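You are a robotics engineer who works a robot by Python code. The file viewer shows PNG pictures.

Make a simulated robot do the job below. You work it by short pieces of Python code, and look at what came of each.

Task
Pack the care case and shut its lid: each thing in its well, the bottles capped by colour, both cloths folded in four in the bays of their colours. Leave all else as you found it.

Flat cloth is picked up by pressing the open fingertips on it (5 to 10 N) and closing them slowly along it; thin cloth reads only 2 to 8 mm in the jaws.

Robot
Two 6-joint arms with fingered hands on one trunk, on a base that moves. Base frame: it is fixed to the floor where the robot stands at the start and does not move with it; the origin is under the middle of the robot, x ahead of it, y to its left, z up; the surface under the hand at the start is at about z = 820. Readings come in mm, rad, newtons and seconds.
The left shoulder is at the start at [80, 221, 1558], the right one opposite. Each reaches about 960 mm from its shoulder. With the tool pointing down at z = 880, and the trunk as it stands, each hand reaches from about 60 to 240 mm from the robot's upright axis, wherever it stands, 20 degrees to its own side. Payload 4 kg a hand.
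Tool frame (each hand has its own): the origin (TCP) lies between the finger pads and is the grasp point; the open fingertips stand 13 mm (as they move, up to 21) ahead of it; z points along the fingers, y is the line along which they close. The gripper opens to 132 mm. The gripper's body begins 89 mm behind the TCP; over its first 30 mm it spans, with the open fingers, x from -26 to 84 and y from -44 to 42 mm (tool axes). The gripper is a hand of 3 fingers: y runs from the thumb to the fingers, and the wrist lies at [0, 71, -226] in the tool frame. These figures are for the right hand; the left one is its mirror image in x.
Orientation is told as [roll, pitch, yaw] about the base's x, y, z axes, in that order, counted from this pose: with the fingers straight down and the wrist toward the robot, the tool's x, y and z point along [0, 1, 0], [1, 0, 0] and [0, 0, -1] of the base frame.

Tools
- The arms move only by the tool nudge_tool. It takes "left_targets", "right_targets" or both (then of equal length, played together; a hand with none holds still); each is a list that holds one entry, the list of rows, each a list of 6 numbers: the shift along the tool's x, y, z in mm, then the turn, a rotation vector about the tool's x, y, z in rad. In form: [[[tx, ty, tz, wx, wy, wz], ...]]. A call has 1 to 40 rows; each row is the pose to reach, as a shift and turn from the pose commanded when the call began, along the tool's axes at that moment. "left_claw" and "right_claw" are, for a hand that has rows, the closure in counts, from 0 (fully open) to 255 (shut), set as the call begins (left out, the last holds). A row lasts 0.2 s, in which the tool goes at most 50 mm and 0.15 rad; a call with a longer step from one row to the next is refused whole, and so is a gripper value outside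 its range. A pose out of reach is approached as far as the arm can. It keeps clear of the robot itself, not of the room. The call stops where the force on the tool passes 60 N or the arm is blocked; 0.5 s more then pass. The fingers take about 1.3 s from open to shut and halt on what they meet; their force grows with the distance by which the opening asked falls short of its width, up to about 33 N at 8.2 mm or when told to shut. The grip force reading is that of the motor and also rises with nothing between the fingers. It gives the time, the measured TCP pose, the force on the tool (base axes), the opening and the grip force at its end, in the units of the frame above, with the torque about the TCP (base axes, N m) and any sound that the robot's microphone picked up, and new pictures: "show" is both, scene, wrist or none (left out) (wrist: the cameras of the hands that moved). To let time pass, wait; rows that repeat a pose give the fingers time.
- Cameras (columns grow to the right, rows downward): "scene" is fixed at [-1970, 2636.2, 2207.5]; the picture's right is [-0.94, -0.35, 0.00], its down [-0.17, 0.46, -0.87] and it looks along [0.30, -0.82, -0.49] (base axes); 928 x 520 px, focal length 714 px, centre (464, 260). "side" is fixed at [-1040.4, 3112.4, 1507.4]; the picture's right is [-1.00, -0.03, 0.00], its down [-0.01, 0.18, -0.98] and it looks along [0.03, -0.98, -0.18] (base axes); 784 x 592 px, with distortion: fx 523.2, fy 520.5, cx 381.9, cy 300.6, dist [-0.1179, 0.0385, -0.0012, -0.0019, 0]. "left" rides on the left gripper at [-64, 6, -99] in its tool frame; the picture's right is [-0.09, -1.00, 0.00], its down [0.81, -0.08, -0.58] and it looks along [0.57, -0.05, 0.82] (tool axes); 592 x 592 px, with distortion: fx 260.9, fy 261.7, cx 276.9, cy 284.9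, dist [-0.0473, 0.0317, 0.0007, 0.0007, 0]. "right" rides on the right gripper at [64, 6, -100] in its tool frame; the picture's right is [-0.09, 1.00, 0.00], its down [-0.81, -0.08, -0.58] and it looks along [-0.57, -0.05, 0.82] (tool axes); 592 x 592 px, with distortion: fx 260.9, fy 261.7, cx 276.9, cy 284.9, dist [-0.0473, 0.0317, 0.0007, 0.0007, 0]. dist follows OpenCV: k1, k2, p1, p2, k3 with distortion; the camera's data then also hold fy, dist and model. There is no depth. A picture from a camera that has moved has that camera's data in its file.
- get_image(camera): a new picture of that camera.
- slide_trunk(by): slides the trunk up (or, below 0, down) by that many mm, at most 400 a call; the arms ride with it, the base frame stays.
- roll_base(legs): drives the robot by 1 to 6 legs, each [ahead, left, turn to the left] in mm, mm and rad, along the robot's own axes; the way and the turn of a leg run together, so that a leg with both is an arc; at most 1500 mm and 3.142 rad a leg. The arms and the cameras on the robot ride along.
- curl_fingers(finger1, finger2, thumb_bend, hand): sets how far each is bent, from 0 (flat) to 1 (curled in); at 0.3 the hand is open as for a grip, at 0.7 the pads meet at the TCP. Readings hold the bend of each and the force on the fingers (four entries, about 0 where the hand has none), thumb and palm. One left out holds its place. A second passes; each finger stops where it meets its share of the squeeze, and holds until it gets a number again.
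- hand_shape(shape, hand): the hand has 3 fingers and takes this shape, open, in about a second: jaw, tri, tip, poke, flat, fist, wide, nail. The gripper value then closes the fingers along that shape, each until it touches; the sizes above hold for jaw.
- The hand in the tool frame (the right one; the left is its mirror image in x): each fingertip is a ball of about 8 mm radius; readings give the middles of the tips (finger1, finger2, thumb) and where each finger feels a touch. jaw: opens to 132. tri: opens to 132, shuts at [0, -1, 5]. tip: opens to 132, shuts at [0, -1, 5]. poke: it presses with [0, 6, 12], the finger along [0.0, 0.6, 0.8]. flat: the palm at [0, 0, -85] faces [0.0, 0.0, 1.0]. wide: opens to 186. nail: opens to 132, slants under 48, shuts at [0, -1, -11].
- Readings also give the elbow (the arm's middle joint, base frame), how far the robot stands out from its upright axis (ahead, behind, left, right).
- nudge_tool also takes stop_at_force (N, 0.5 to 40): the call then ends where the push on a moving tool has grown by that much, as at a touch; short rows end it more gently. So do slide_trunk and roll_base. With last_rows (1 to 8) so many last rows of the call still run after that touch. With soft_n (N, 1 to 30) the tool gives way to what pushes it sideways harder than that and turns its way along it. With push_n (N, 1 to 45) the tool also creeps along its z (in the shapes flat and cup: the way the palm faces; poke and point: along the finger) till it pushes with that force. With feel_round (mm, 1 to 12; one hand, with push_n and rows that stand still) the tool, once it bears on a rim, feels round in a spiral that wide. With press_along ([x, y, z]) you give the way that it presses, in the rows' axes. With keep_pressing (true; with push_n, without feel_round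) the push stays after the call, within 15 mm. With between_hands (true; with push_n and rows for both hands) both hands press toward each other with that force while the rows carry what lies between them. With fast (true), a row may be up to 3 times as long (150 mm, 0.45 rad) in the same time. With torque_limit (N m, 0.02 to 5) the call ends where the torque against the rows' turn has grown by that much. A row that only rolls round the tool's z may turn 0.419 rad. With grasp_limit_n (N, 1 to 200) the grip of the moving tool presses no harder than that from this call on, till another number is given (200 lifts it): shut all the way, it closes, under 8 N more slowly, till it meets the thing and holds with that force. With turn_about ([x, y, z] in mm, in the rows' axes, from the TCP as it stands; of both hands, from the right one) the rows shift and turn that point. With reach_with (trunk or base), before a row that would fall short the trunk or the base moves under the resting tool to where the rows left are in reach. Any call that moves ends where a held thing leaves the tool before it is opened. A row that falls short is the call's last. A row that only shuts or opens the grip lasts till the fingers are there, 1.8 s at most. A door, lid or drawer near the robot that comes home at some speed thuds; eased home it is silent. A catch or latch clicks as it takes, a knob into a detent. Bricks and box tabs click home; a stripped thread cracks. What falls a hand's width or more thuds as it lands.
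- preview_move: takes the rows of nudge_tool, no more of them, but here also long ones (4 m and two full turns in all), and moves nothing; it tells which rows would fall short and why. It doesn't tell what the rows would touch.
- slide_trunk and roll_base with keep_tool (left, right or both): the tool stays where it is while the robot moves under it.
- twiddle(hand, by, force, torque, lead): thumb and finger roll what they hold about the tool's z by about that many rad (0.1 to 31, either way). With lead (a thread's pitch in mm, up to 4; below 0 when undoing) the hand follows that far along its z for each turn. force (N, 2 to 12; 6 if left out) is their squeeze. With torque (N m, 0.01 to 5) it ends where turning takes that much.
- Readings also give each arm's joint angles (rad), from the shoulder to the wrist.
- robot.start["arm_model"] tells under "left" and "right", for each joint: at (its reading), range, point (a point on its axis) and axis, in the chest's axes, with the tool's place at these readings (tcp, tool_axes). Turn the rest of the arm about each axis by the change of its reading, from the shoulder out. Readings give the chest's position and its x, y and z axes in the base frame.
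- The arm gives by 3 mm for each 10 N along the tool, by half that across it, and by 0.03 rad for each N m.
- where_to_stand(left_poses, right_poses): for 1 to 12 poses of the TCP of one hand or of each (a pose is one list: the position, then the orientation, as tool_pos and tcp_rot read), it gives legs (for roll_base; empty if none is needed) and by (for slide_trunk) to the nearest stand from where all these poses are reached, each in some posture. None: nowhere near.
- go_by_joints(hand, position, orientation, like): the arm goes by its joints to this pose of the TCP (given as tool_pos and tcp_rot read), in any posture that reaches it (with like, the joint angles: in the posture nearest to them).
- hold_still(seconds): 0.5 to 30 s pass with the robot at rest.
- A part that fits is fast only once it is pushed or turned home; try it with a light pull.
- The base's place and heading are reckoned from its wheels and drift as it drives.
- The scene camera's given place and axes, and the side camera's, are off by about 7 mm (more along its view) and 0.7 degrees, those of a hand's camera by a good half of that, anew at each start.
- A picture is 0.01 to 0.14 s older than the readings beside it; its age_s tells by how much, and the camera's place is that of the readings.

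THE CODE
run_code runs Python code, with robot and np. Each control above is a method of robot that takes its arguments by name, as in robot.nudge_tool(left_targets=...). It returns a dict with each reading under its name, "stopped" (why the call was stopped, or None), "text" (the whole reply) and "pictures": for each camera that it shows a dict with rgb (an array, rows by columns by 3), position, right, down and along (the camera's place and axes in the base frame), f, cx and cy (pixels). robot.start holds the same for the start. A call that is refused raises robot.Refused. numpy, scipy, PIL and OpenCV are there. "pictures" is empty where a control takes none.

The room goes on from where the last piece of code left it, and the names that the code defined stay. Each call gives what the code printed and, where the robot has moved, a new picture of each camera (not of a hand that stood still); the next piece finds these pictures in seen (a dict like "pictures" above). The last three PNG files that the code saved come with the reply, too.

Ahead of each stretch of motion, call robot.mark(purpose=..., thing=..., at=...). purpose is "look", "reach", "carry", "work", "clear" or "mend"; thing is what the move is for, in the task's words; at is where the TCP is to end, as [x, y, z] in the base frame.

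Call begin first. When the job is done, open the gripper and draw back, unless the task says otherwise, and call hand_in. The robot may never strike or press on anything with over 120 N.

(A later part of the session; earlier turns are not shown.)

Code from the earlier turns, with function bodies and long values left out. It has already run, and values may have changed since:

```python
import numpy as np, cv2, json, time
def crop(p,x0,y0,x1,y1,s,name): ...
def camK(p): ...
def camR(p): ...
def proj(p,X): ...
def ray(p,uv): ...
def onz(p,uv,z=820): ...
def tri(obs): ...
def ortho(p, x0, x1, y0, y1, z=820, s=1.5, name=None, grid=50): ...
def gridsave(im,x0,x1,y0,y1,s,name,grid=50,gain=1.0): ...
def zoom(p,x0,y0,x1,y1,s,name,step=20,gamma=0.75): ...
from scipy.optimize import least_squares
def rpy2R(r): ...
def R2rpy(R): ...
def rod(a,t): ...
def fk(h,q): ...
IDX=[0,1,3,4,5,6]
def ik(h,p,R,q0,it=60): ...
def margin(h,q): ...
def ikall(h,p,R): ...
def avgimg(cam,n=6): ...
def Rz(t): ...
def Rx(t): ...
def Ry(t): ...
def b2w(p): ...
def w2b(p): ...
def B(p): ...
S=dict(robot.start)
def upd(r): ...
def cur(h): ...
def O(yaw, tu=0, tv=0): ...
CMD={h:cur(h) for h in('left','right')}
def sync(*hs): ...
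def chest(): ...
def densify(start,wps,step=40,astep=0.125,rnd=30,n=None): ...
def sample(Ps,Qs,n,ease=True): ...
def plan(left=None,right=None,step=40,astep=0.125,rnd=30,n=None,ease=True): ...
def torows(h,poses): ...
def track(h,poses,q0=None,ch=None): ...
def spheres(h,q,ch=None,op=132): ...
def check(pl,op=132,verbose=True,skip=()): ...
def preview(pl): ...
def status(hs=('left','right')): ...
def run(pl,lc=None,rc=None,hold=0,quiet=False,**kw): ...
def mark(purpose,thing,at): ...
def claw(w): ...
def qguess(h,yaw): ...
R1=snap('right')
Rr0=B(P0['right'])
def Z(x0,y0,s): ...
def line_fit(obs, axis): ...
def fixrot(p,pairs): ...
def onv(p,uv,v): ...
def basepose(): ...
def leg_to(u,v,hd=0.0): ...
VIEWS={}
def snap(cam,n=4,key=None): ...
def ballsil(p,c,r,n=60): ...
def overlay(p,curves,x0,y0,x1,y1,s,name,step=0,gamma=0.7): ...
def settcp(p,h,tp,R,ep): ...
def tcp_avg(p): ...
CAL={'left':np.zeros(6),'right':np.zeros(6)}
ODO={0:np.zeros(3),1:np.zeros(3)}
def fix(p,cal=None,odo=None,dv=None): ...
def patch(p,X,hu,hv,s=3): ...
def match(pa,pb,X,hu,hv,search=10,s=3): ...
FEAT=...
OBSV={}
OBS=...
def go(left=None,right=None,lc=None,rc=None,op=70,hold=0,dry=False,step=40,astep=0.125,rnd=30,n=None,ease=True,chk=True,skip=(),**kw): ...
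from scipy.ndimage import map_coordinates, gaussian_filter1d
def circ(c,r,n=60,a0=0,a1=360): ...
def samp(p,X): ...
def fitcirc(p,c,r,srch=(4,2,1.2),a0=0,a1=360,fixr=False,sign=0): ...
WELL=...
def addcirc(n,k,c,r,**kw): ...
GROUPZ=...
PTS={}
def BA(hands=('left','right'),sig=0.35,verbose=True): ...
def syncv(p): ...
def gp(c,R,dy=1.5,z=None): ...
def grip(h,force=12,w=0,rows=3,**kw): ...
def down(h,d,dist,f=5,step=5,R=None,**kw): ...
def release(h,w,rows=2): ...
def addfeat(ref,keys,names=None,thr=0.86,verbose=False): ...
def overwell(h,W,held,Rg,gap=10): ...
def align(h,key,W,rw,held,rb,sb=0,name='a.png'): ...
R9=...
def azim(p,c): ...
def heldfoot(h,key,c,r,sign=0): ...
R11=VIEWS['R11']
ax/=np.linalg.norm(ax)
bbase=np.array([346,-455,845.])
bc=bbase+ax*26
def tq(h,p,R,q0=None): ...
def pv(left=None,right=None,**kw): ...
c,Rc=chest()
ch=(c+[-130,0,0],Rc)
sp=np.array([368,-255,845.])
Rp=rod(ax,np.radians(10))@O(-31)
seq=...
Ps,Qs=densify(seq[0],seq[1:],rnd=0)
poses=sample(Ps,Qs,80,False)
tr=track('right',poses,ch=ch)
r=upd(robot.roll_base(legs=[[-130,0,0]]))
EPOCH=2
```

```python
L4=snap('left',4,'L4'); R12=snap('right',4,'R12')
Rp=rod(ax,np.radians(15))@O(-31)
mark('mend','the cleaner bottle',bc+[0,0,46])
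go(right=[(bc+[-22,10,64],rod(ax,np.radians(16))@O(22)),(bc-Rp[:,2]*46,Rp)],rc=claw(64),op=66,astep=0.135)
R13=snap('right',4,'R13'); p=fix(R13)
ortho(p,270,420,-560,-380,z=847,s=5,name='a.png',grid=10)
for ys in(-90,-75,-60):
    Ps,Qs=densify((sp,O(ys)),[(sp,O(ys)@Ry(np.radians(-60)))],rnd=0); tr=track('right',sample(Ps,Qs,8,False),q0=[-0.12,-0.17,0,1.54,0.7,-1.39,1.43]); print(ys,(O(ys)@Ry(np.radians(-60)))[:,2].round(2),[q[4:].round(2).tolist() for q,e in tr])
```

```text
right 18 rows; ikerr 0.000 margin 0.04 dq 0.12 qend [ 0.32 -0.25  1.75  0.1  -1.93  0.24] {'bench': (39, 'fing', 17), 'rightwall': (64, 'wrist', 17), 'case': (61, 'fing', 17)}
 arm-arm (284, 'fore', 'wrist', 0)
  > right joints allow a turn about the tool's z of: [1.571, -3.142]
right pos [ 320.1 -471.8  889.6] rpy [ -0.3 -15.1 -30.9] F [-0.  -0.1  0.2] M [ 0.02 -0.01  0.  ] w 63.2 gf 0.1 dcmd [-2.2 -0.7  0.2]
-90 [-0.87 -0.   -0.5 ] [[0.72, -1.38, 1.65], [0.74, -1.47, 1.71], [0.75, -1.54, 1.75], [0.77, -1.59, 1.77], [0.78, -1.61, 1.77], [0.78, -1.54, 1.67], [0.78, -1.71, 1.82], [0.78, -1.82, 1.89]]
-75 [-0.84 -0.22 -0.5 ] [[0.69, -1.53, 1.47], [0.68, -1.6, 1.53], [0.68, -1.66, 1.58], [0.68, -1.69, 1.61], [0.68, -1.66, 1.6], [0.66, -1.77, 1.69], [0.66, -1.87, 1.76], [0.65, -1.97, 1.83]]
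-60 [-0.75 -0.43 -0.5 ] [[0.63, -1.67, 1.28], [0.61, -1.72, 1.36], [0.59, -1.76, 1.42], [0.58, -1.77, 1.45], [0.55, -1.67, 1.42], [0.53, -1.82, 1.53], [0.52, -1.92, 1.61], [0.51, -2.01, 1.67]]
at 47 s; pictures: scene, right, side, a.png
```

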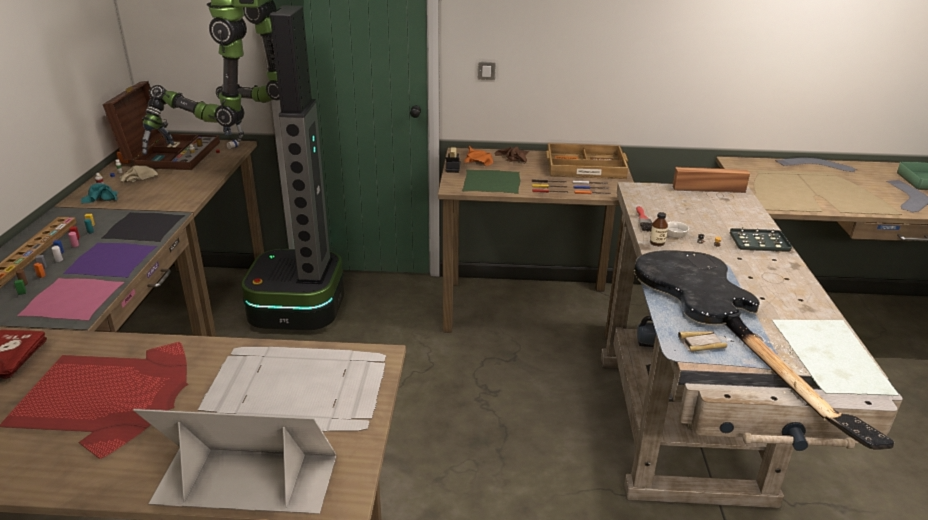

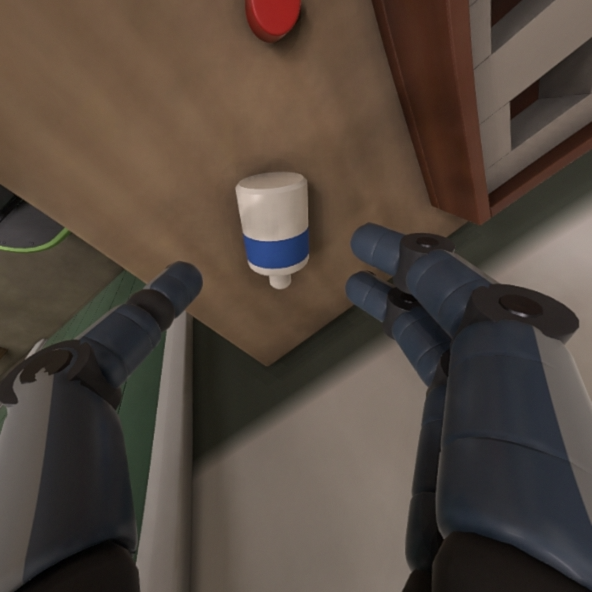

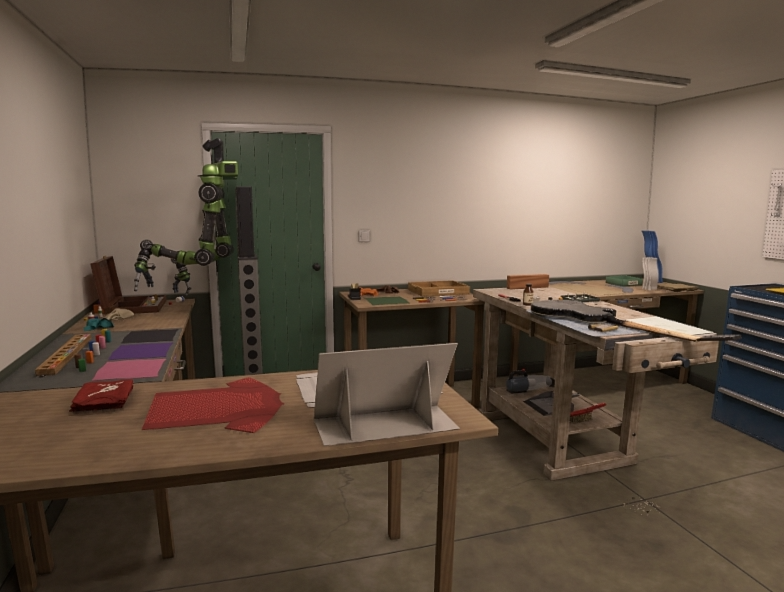

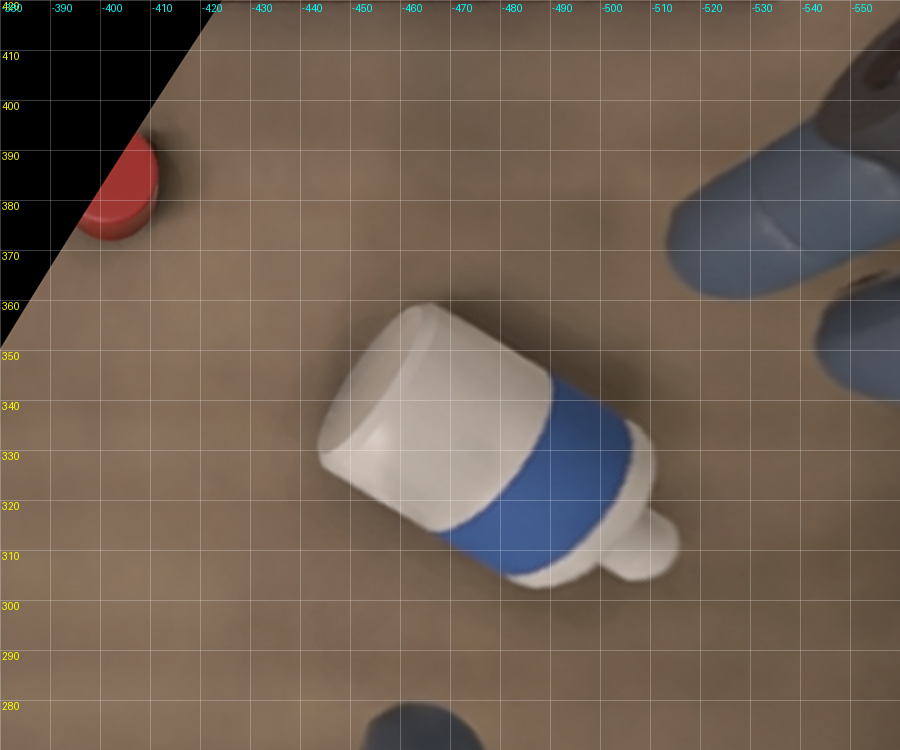

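```python
for ys in(-90,-75,-60,-45):
    Ps,Qs=densify((sp,O(ys)),[(sp,O(ys)@Ry(np.radians(60)))],rnd=0); tr=track('right',sample(Ps,Qs,8,False),q0=[-0.12,-0.17,0,1.54,0.7,-1.39,1.43]); print(ys,(O(ys)@Ry(np.radians(60)))[:,2].round(2),[q[4:].round(2).tolist() for q,e in tr[::2]+tr[-1:]])
syncv(R13); bc=np.array([331,-475,846.]); Rg=rod(ax,np.radians(8))@O(-31)
mark('mend','the cleaner bottle',bc)
go(right=[(bc+[-3,2,20],rod(ax,np.radians(12))@O(-31)),(bc,Rg)],rc=claw(56),step=8,rnd=4,chk=False,stop_at_force=4)
r=grip('right',18,rows=4)
```

```text
-90 [ 0.87  0.   -0.5 ] [[0.72, -1.15, 1.51], [0.78, -0.86, 1.31], [1.0, -0.55, 0.97], [1.78, -0.31, 0.07], [2.41, -0.35, -0.61]]
-75 [ 0.84  0.22 -0.5 ] [[0.73, -1.34, 1.29], [0.83, -1.12, 1.03], [1.05, -0.92, 0.65], [1.41, -0.81, 0.11], [1.63, -0.82, -0.19]]
-60 [ 0.75  0.43 -0.5 ] [[0.69, -1.52, 1.08], [0.81, -1.36, 0.81], [0.98, -1.24, 0.45], [1.21, -1.21, 0.02], [1.32, -1.24, -0.2]]
-45 [ 0.61  0.61 -0.5 ] [[0.63, -1.68, 0.89], [0.75, -1.57, 0.61], [0.89, -1.5, 0.28], [1.05, -1.5, -0.09], [1.12, -1.52, -0.28]]
  > right joints allow a turn about the tool's z of: [2.443, -3.142]
right pos [ 332.8 -475.5  844.6] rpy [  0.3  -8.1 -31.2] F [-0.4 -0.1 -0.5] M [-0.    0.03  0.01] w 55.9 gf 0.1 dcmd [ 1.8 -0.5 -1.4]
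  > right joints allow a turn about the tool's z of: [2.443, -3.142]
right pos [ 332.5 -475.5  844.5] rpy [  0.3  -8.1 -31.2] F [0.  0.4 0.5] M [ 0.    0.   -0.01] w 34.4 gf 18.3 dcmd [ 1.5 -0.5 -1.5]
tips [[12.3, 24.3, 5.8], [-11.8, 23.9, 5.5], [0.1, -23.8, 2.6]] [7.8, 8.3, 0.1, 0.0, 16.2, 0.0]
at 51 s; pictures: scene, right, side
```

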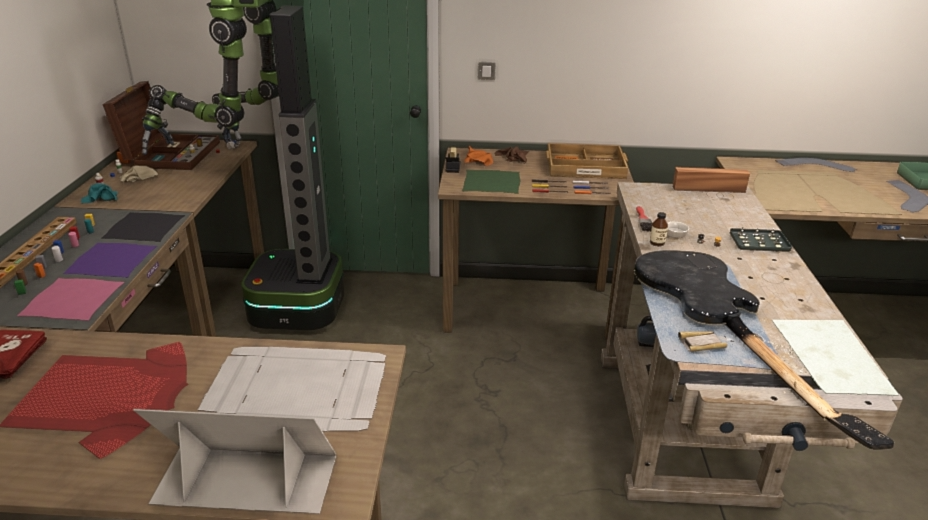

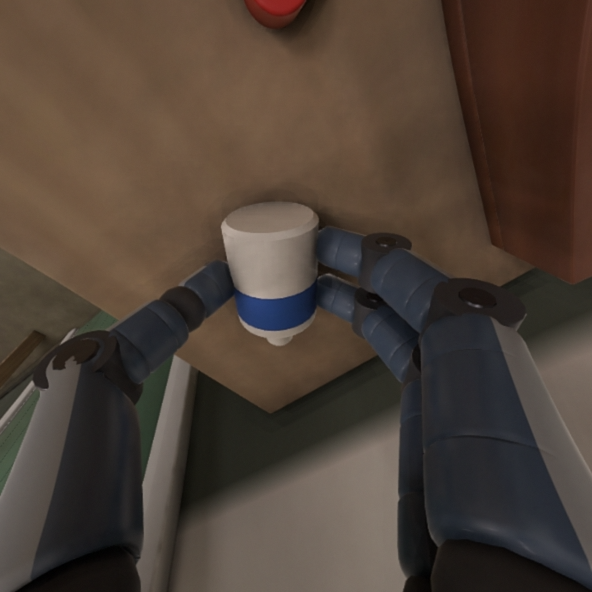

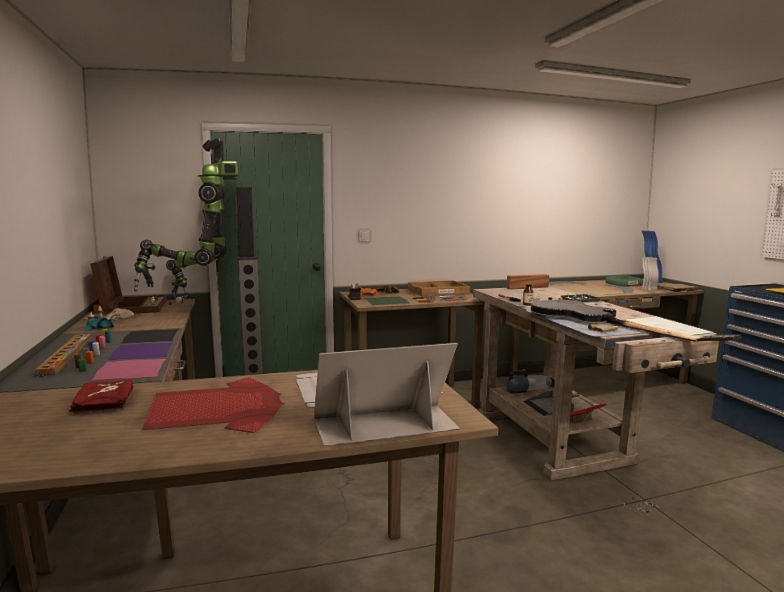

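```python
R14=snap('right',4,'R14'); syncv(R14); t,R=CMD['right']
sp=np.array([362,-262,t[2]]); YS=-68
mark('mend','the cleaner bottle',sp)
go(right=[(t+[-2,2,18],rod(ax,np.radians(11))@O(-31)),([330,-380,868],O(-52,9)),(sp+[0,0,16],O(YS,2)),(sp+[0,0,6],O(YS))],op=40,step=30,rnd=15)
r=down('right',[0,0,0],10,f=3,step=2.5)
R15=snap('right',4,'R15')
```

```text
right 11 rows; ikerr 0.000 margin 0.08 dq 0.13 qend [-0.18 -0.09  1.46  0.68 -1.54  1.3 ] {'bench': (11, 'fing', 10), 'rightwall': (51, 'wrist', 0), 'case': (34, 'fing', 10)}
 arm-arm (231, 'fing', 'cam', 9)
  > right joints allow a turn about the tool's z of: [1.396, -1.047]
right pos [ 359.9 -261.   851.5] rpy [  0.    0.  -67.9] F [0.9 0.7 0. ] M [ 0.02  0.02 -0.01] w 34.4 gf 18.1 dcmd [-2.1  1.   0.1]
STOPPED: stopped in row 4 (right hand): the force on the tool changed by as much as was asked; the commanded pose now lies on the row's line, as far along as the tool got
  > right joints allow a turn about the tool's z of: [1.396, -1.222] | stopped in row 4 (right hand): the force on the tool changed by as much as was asked; the commanded pose now lies on the row's line, as far along as the tool got
right pos [ 362.3 -262.7  846.7] rpy [  0.1   0.1 -67.9] F [ 0.5  0.4 -1.4] M [ 0.02 -0.02  0.01] w 34.4 gf 18.1 dcmd [0. 0. 0.]
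at 55 s; pictures: scene, right, side
```

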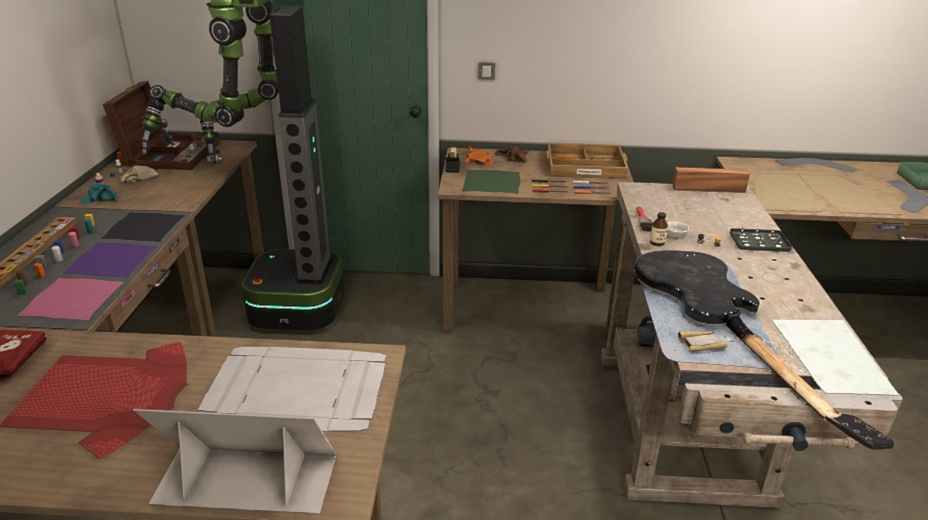

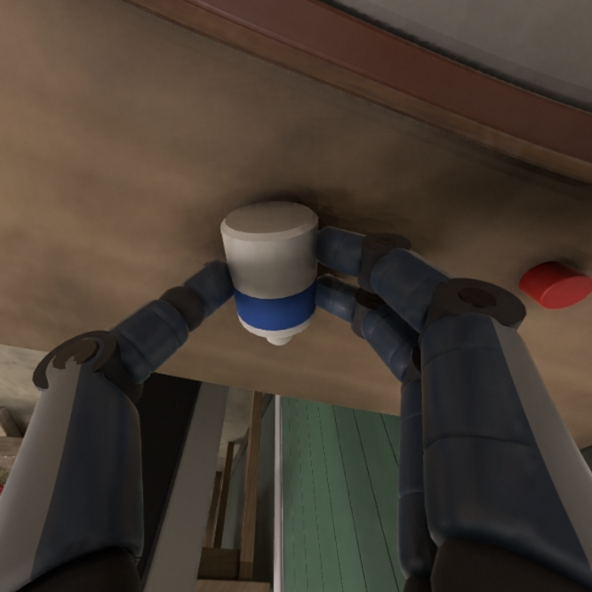

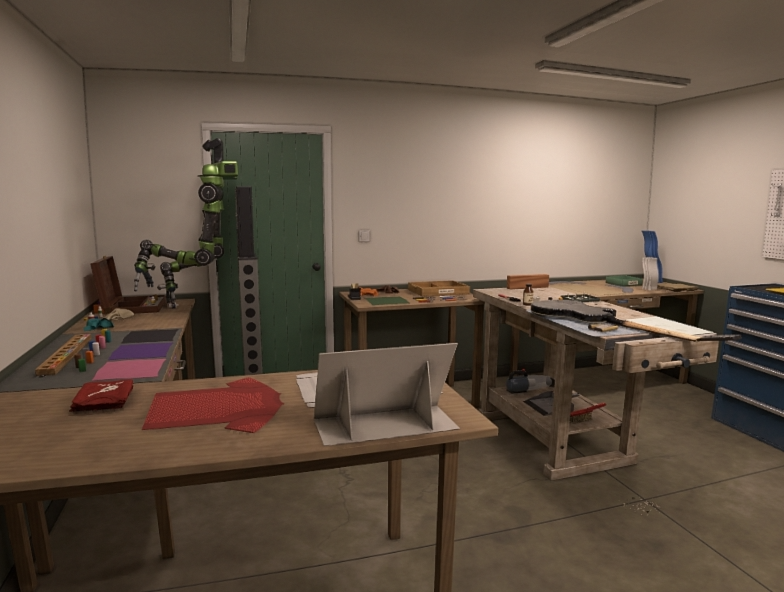

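```python
syncv(R15); t,R=CMD['right']; a2=-O(YS)[:,0]; Rt=O(YS)@Ry(np.radians(58))
g=t+a2*11; g[2]=849
mark('mend','the cleaner bottle',g)
release('right',47)
go(right=[(t+a2*6+[0,0,5],O(YS)@Ry(np.radians(29))),(g,Rt)],op=47,stop_at_force=5)
R16=snap('right',4,'R16')
```

```text
> right joints allow a turn about the tool's z of: [1.396, -1.222]
right 11 rows; ikerr 0.000 margin 0.51 dq 0.20 qend [ 0.12 -0.41  1.35  1.37 -1.1  -0.14] {'bench': (1, 'fing', 9), 'case': (35, 'fing', 0)}
 arm-arm (236, 'fing', 'cam', 0)
  > right joints allow a turn about the tool's z of: [1.222, -4.538]
right pos [ 350.8 -267.6  849.7] rpy [ 58.    0.  -67.9] F [-0.6  0.9  0.4] M [ 0.01 -0.01 -0.02] w 46.6 gf 0.0 dcmd [-0.7 -1.6  0.7]
at 59 s; pictures: scene, right, side
```

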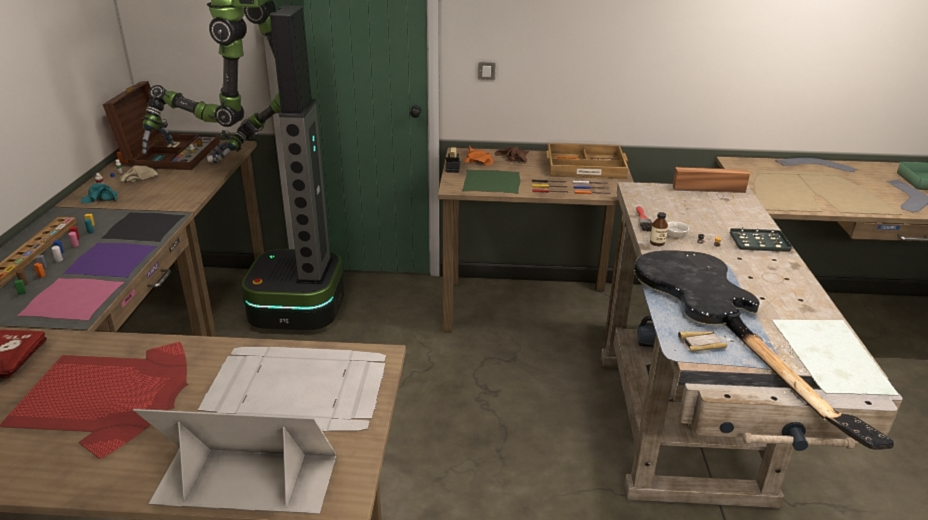

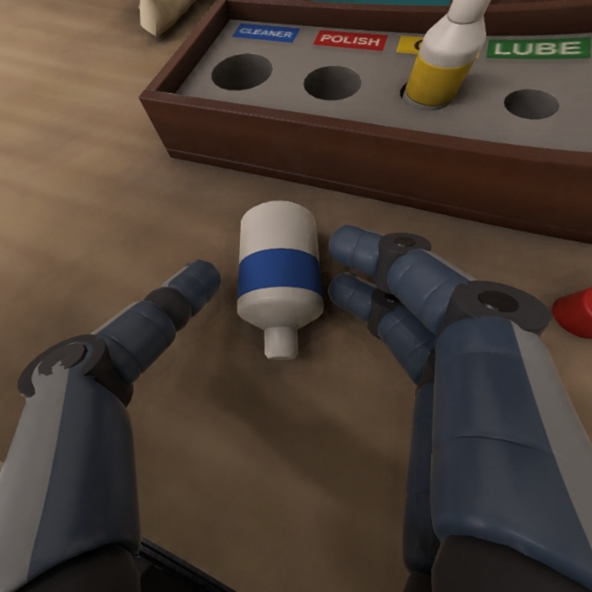

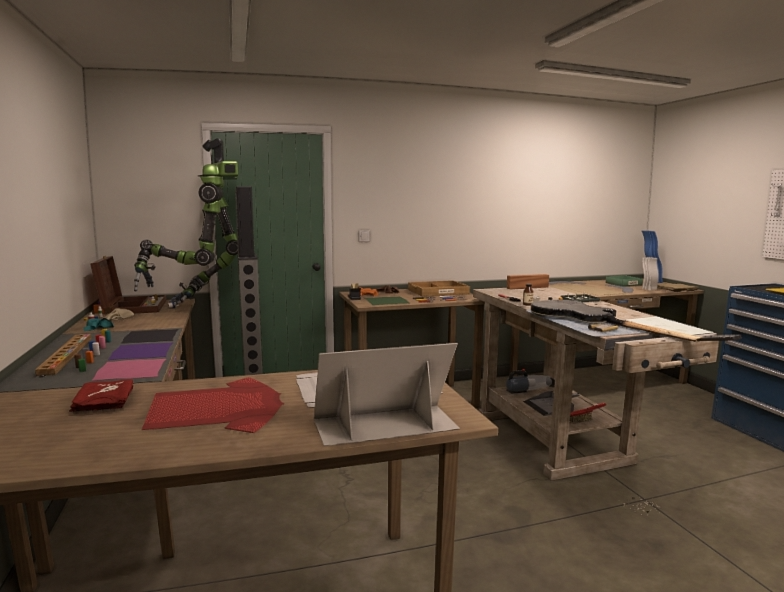

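```python
for k in('R16',):
    for n,rr in(('w_blue',20),('w_red',17),('w_green',11.5)): addcirc(n,k,PTS[n]+[3,0,0],rr,srch=(6,3,1.5),sign=1)
addcirc('w_blue','R12',PTS['w_blue'],20,sign=1)
for n,rr in(('w_blue',20),('w_red',17)): addcirc(n,'R11',PTS[n],rr,sign=1)
addcirc('w_green','R8',PTS['w_green'],11.5,sign=1)
addfeat('R1',['R8','R9','R11','R12','R16'],verbose=True); print()
p=fix(R11); c,_=addcirc('redcap2','R11',[387,-403,843.5],10.3,a0=200,a1=380,srch=(3,1),fixr=True)
p=fix(R15); c,_=addcirc('redcap2','R15',onz(p,(567,289),843.5),10.3,srch=(3,1),fixr=True)
OBSV.pop('redcap2')
BA(('right',))
```

```text
w_blue R16 [ 484.63 -194.17  861.6 ] 24.74 0.43
w_red R16 [ 489.56 -257.87  861.59] 19.51 0.3
w_green R16 [ 484.09 -357.59  861.54] 9.02 0.32
w_blue R12 [ 485.73 -195.18  861.6 ] 20.1 0.18
w_blue R11 [ 483.96 -195.42  861.6 ] 19.71 0.11
w_red R11 [ 483.85 -255.17  861.59] 17.08 0.11
w_green R8 [ 485.08 -358.95  861.54] 11.58 0.05
cleaner R12 0.89 [3.67 1.24] | wax R11 0.96 [0.99 0.17] | wax R12 0.97 [ 2.44 -0.5 ] | flanL R11 1.0 [1.66 0.56] | flanL R12 0.93 [ 4.04 -0.35] | flanR R8 0.96 [2.01 0.48] | flanR R9 0.99 [-0.45  1.56] | flanR R11 0.99 [1.53 0.01] | flanR R12 0.98 [ 2.63 -0.77] | polL R8 0.98 [1.91 1.5 ] | polR R8 0.97 [2.06 1.15] | 
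redcap2 R11 [ 388.3  -402.63  843.5 ] 10.3 0.17
redcap2 R15 [ 388.91 -402.37  843.5 ] 10.3 0.21
R0 9 rms 0.07 dv [-0.1  0.3  0.6  0.   0.1  0. ]
R1 17 rms 0.06 dv [ 0.2 -0.2  0.4 -0.1 -0.6 -0.2]
R11 5 rms 0.14 dv [ 0.  -0.1 -0.2 -0.   0.3  0.1]
R12 5 rms 0.13 dv [ 0.1  0.2 -0.4  0.2  0.7 -0.1]
R16 2 rms 4.22 dv [-0.1 -0.2  0.4 -0.9 -0.3  0.2]
R2 14 rms 0.06 dv [ 0.7  0.3 -0.2  0.1 -0.6 -0.4]
R3 8 rms 0.09 dv [-0.1  0.5  0.1 -0.3  0.   0.8]
R4 3 rms 0.06 dv [-0.  -0.1 -0.1  0.   0.2  0. ]
R5 4 rms 0.06 dv [-0.4 -0.  -0.4 -0.2  0.4  0.1]
R6 10 rms 0.10 dv [ 0.2  0.5 -0.2  0.1  0.1  0.2]
R8 4 rms 0.04 dv [-0.4 -0.4 -0.2 -0.   0.3 -0.3]
R9 1 rms 0.21 dv [ 0.1 -0.6  0.2 -0.2 -0.4 -0.8]
right [-4.   0.7  0.1  3.5  5.2 -5.4] +- [0.5 0.5 1.2 1.1 1.5 1.9]
odo {2: [0.0, 0.0, 0.0], 0: [3.1, 3.3, -1.8], 1: [2.0, 0.3, -5.8]}
{'cleaner': [531.1, -195.0, 861.5], 'polish': [531.1, -254.5, 861.5], 'oil': [530.5, -309.4, 861.5], 'lube': [531.1, -359.3, 861.5], 'slide': [531.5, -408.4, 861.4], 'wax': [526.9, -463.8, 861.5], 'flanL': [658.9, -399.2, 837.5], 'flanR': [659.7, -497.4, 837.5], 'polL': [657.0, -203.4, 837.6], 'polR': [658.0, -301.1, 837.6], 'w_blue': [485.7, -194.8, 861.4], 'w_red': [485.7, -254.7, 861.5], 'w_yel': [485.8, -308.7, 861.4], 'w_green': [485.8, -358.6, 861.2], 'w_slide': [485.8, -408.7, 861.3], 'slide_in': [336.5, -265.9, 891.6], 'redcap': [372.4, -430.3, 843.2]}
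at 59 s; pictures: none, as the robot has not moved
```

```python
for n in WELL: OBSV[n].pop('R16',None)
p=fix(R16)
ortho(p,430,560,-390,-150,z=861.5,s=5,name='a.png',grid=10)
ortho(p,300,400,-320,-210,z=845,s=7,name='b.png',grid=10)
```

```text
at 59 s; pictures: a.png, b.png
```

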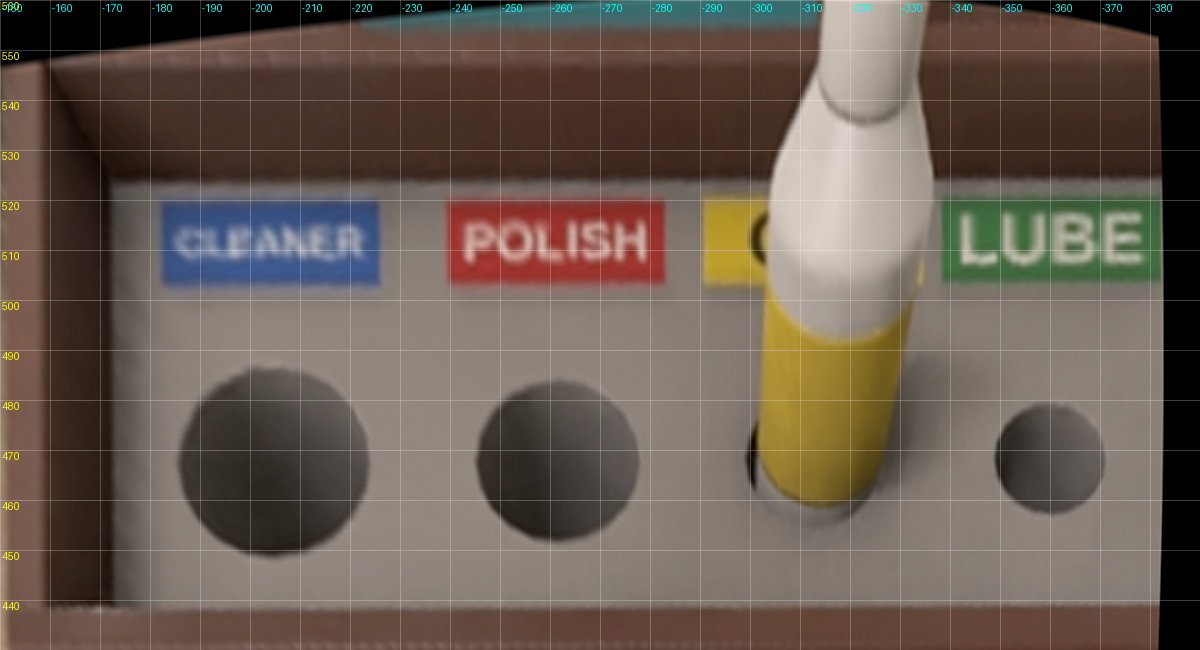

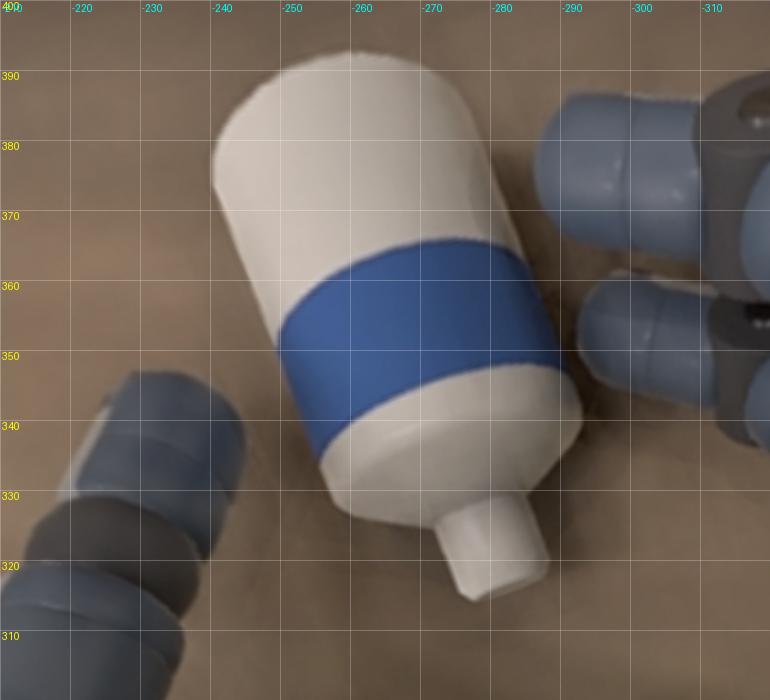

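```python
addcirc('w_blue','R16',[467.5,-204.7,861.5],19,sign=1,srch=(2,1)); addcirc('w_red','R16',[467.8,-261.5,861.5],16.1,sign=1,srch=(2,1)); addcirc('w_green','R16',[468.3,-360,861.5],11,sign=1,srch=(2,1))
for n in PTS: PTS[n]=PTS[n]-[0,0,5]
def BA(hands=('left','right'),sig=0.3,verbose=True,robust=False,drop=()):
    obs={n:{k:uv for k,uv in o.items() if VIEWS[k]['hand'] in hands and k not in drop} for n,o in OBSV.items()}
    obs={n:o for n,o in obs.items() if len(o)>=2}; names=list(obs); keys=sorted({k for o in obs.values() for k in o}); eps=sorted({VIEWS[k]['epoch'] for k in keys}-{EPOCH})
    X0=[tri([(fix(VIEWS[k]),uv) for k,uv in obs[n].items()])[0] if n not in PTS else PTS[n] for n in names]
    def unpack(x):
        cal={'left':x[0:6],'right':x[6:12]}; i=12; odo={EPOCH:np.zeros(3)}
        for e in eps: odo[e]=x[i:i+3]; i+=3
        dv={k:x[i+6*j:i+6*j+6] for j,k in enumerate(keys)}; i+=6*len(keys)
        return cal,odo,dv,x[i:].reshape(-1,3)
    sc=np.array([1,1,1,1e-3,1e-3,1e-3]); II={k:[i for i,n in enumerate(names) if k in obs[n]] for k in keys}; UV={k:np.array([obs[names[i]][k] for i in II[k]]) for k in keys}
    def f(x,rep=False):
        cal,odo,dv,X=unpack(x); res=[]; out=[]
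        for k in keys:
            p=VIEWS[k]; q=fix(p,cal[p['hand']]*sc,odo[p['epoch']]*[1,1,1e-3],dv[k]*sc)
            e=proj(q,X[II[k]])-UV[k]
            if rep: out.append('%s(%d) %.2f dv%.1f'%(k,len(e),np.sqrt((e**2).mean()),np.linalg.norm(dv[k][:3])))
            e=e.ravel()/sig; res.append(np.sign(e)*np.sqrt(8*np.log1p(e*e/8)) if robust else e); res.append(dv[k]/[0.6,0.6,0.6,1.3,1.3,1.3])
        for h in cal: res.append(cal[h]/[3.5,3.5,3.5,6,6,6])
        for e in eps: res.append(odo[e]/[6,6,12])
        for g,ns in GROUPZ.items():
            z=np.array([X[names.index(n),2] for n in ns if n in names])
            if len(z): res.append((z-z.mean())/0.2)
        if rep: print('; '.join(out))
        return np.concatenate(res)
    x0=np.r_[CAL['left']/sc,CAL['right']/sc,np.zeros(3*len(eps)+6*len(keys)),np.ravel(X0)]
    s=least_squares(f,x0,max_nfev=12); cal,odo,dv,X=unpack(s.x)
    sd=np.sqrt(np.diag(np.linalg.pinv(s.jac.T@s.jac)))
    if verbose: f(s.x,True)
    for h,o in(('left',0),('right',6)):
        if h in hands: CAL[h]=cal[h]*sc; print(h,cal[h].round(1),'+-',sd[o:o+6].round(1))
    for e in odo: ODO[e]=odo[e]*[1,1,1e-3]
    print('odo',{e:o.round(1).tolist() for e,o in odo.items()})
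    for n,x in zip(names,X): PTS[n]=x
    print({n:x.round(1).tolist() for n,x in zip(names,X) if n.startswith('w_') or n not in FEAT})
BA(('right',))
ZF=PTS['w_blue'][2]; ZB=ZF-33.6; print(ZF,ZB)
p=fix(R16); t,R=p['tcpc']; print(t)
def cyl(c,a,r,n=50):
    a=np.array(a,float)/np.linalg.norm(a); e1=np.cross(a,[0.01,0.02,1]) if abs(a[2])<0.9 else np.cross(a,[1,0,0]); e1/=np.linalg.norm(e1); e2=np.cross(a,e1); th=np.linspace(0,2*np.pi,n)
    return np.array(c)+r*(np.outer(np.cos(th),e1)+np.outer(np.sin(th),e2))
nt=onz(p,(281.5,357),ZB+19); print('neck top',nt); b0=nt-a2*67.5
overlay(p,[proj(p,cyl(b0+a2*s_,a2,r_)) for s_,r_ in((1,19),(48,19),(56,7.2),(67.5,5.7))],200,180,380,380,4,'a.png')
print('tips axial/height',[((t+R@x-b0)@a2).round(1) for x in R16['tips']],[((t+R@x)[2]-ZB).round(1) for x in R16['tips']],'lateral',R[:,1]@(b0-t))
```

```text
w_blue R16 [ 467.63 -204.73  861.5 ] 18.95 0.1
w_red R16 [ 467.82 -261.48  861.5 ] 16.14 0.09
w_green R16 [ 468.27 -359.89  861.5 ] 11.03 0.09
R0(9) 0.06 dv0.6; R1(17) 0.06 dv0.4; R11(5) 0.12 dv0.2; R12(5) 0.07 dv0.4; R16(3) 0.05 dv0.4; R2(14) 0.06 dv0.7; R3(8) 0.06 dv0.5; R4(3) 0.07 dv0.2; R5(4) 0.05 dv0.7; R6(10) 0.09 dv0.7; R8(4) 0.05 dv0.8; R9(1) 0.18 dv0.7
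right [-4.   0.6  9.7  4.   5.8 -4.6] +- [0.5 0.5 1.2 1.  1.4 1.8]
odo {2: [0.0, 0.0, 0.0], 0: [2.0, 2.0, 1.5], 1: [0.7, -0.7, -2.4]}
{'w_blue': [484.4, -196.4, 851.8], 'w_red': [484.5, -256.2, 851.8], 'w_yel': [484.8, -310.2, 851.7], 'w_green': [485.0, -360.1, 851.7], 'w_slide': [485.1, -410.2, 851.7], 'slide_in': [335.5, -267.8, 881.9], 'redcap': [371.8, -432.0, 833.7]}
851.7789330424976 818.1789330424975
[ 351.39 -267.59  849.3 ]
neck top [ 324.3  -279.17  837.18]
tips axial/height [np.float64(28.3), np.float64(40.6), np.float64(35.3)] [np.float64(39.2), np.float64(19.0), np.float64(28.5)] lateral 0.6721944130127937
at 59 s; pictures: a.png
```

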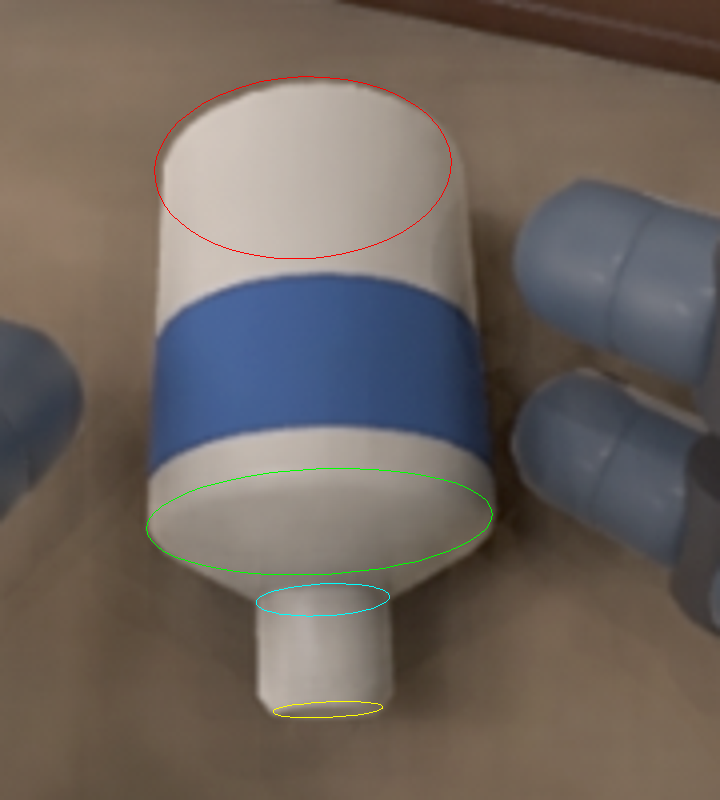

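```python
OBS['bench']=([230,-605,700],[880,2000,818.5]); OBS['case']=([430,-560,818],[720,-154,862])
syncv(R16); t,R=CMD['right']; g=t-[0,0,8.5]-a2*2+R[:,1]*0.3
mark('mend','the cleaner bottle',g)
go(right=[(g,Rt)],step=3,chk=False,stop_at_force=4)
grip('right',16,rows=4)
R17=snap('right',4,'R17'); p=fix(R17); t,R=p['tcpc']
def silfit(p,b0,a,r,s0,s1,w=3):
    # fit lateral position of a cylinder from its two silhouette edges at axial stations
    out=[]
    for s in np.linspace(s0,s1,6):
        c=b0+a*s; d=c-p['position']; d-=a*(d@a); L=np.linalg.norm(d); d/=L; e=np.cross(a,d); re=r/np.sqrt(1-r*r/L/L); m=[]
        for sg in(1,-1):
            rr=np.arange(re-w-1,re+w+1,0.1); G=gaussian_filter1d(samp(p,c+np.outer(sg*rr,e)),3,axis=0,order=1); g_=np.linalg.norm(G,axis=1)[10:-10]; m.append(rr[10:-10][g_.argmax()])
        out.append((round(s),round((m[0]-m[1])/2,2),round((m[0]+m[1])/2*r/re,2)))
    return out,e
nt=onz(p,(280.5,357),ZB+19)
overlay(p,[proj(p,cyl(b0+a2*s_,a2,r_)) for s_,r_ in((1,19),(48,19),(56,7.2),(67.5,5.7))],200,180,380,390,4,'a.png')
print(silfit(p,b0,a2,19,5,45)); print(silfit(p,b0,a2,7.2,58,64,2))
```

```text
> right joints allow a turn about the tool's z of: [1.222, -4.538]
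right pos [ 352.4 -265.5  841.3] rpy [ 58.   -0.1 -67.9] F [-0.1 -0.5  1.1] M [ 0.01 -0.    0.  ] w 46.6 gf 0.1 dcmd [-1.   1.6  0.5]
  > right joints allow a turn about the tool's z of: [1.222, -4.538]
right pos [ 352.3 -265.6  841.2] rpy [ 58.   -0.1 -67.9] F [1.  0.2 2. ] M [-0.04 -0.03 -0.03] w 31.6 gf 11.4 dcmd [-1.1  1.6  0.4]
tips [[12.5, 24.9, 4.8], [-12.4, 24.1, 5.8], [0.8, -23.1, 3.7]] [5.6, 6.7, 0.0, 0.0, 10.9, 0.0]
([(5, np.float64(-0.1), np.float64(19.2)), (13, np.float64(-1.25), np.float64(18.16)), (21, np.float64(-0.3), np.float64(19.0)), (29, np.float64(-1.45), np.float64(17.97)), (37, np.float64(-1.1), np.float64(18.21)), (45, np.float64(-0.1), np.float64(19.2))], array([ 0.37, -0.93, -0.05]))
([(58, np.float64(-0.15), np.float64(7.15)), (59, np.float64(-0.2), np.float64(7.1)), (60, np.float64(-0.1), np.float64(7.1)), (62, np.float64(-0.1), np.float64(7.1)), (63, np.float64(-0.15), np.float64(7.15)), (64, np.float64(-0.15), np.float64(7.05))], array([ 0.37, -0.93, -0.05]))
at 63 s; pictures: scene, right, side, a.png
```

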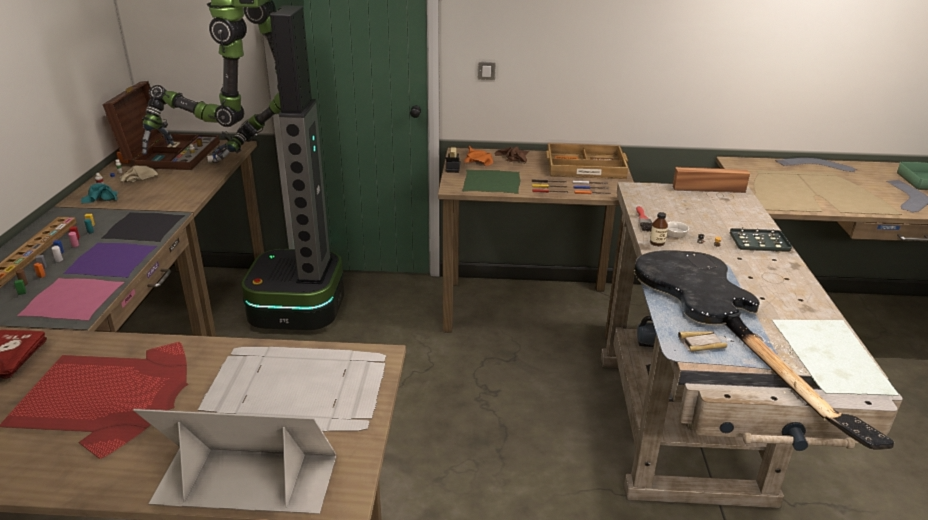

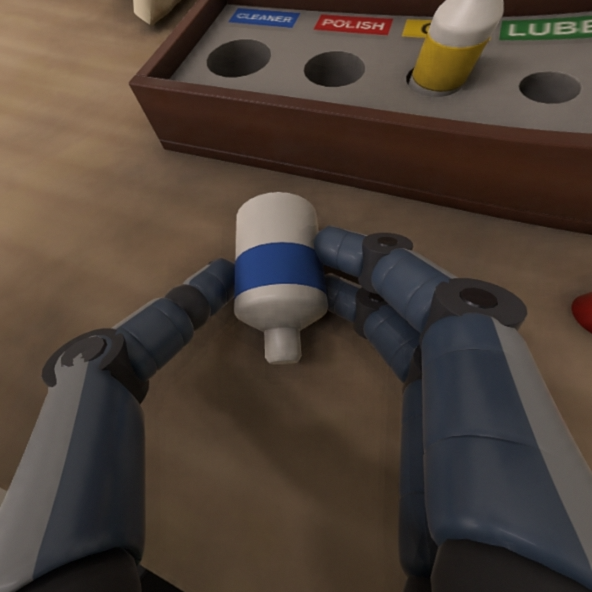

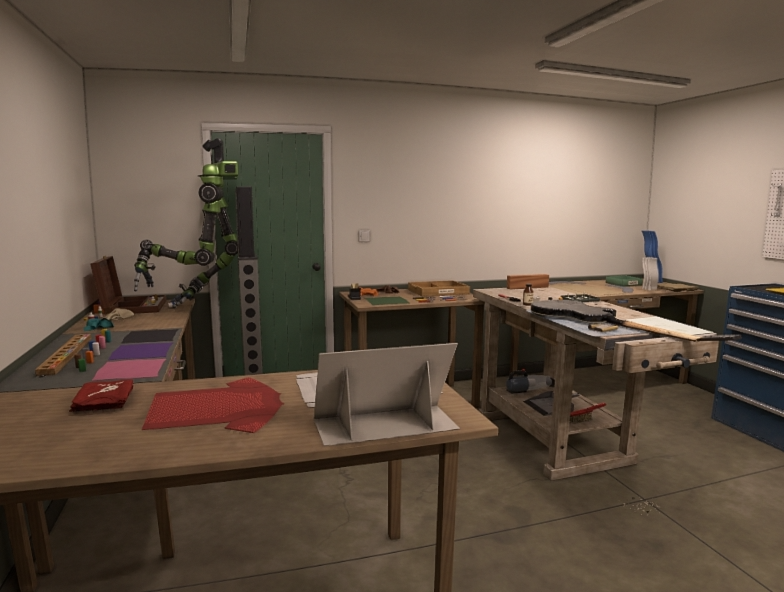

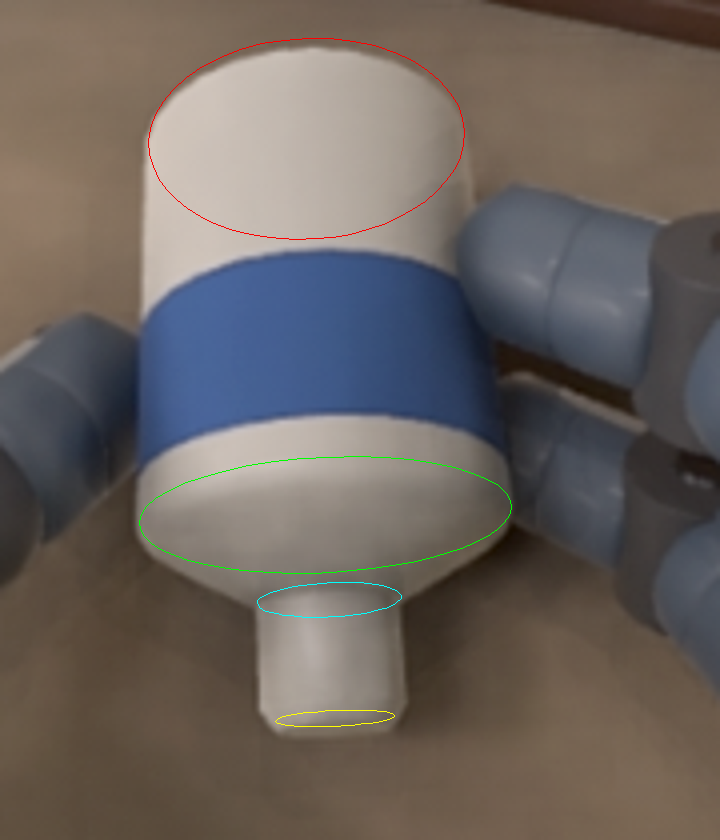

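```python
syncv(R17); t,R=CMD['right']; held=R.T@(b0+a2*1.0-t); hax=R.T@a2; print(held,hax)
def upright(Rg,hax):
    v=Rg@hax; k=np.cross(v,[0,0,1]); return rod(k,np.arcsin(np.linalg.norm(k)))@Rg
W=PTS['w_blue']; Rg=upright(O(-118)@Ry(np.radians(-32)),hax); tgt=np.r_[W[:2],ZF+14]-Rg@held
mark('carry','the cleaner bottle',tgt)
go(right=[(t+[0,0,35],R),(np.array([385,-240,925.]),O(-85)@Ry(np.radians(20))),(tgt+[-12,-3,24],Rg),(tgt,Rg)],op=40,step=30,astep=0.12)
R18=snap('right',4,'R18'); p=fix(R18); t,R=p['tcpc']; f0=t+R@held; av=R@hax; print(f0,av)
overlay(p,[proj(p,cyl(f0+av*s_,av,r_)) for s_,r_ in((1.5,19),(47,19),(55,7.2))]+[proj(p,circ(W,20))],200,130,380,390,4,'a.png')
```

```text
[15.06  1.71 31.97] [-0.53 -0.   -0.85]
right 20 rows; ikerr 0.000 margin 0.61 dq 0.25 qend [-0.14  0.44  0.81  0.9  -1.31  2.14] {'bench': (17, 'fing', 0), 'case': (19, 'fing', 19)}
 arm-arm (181, 'fing', 'fing', 14)
  > right joints allow a turn about the tool's z of: [0.698, -0.524]
right pos [ 490.4 -196.3  899.8] rpy [ -32.4    0.1 -118.1] F [-0.8 -1.   0. ] M [-0.02 -0.02  0.02] w 32.1 gf 11.6 dcmd [ 1.5  0.6 -1.1]
[ 485.24 -196.11  864.64] [ 0.01 -0.    1.  ]
at 67 s; pictures: scene, right, side, a.png
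```

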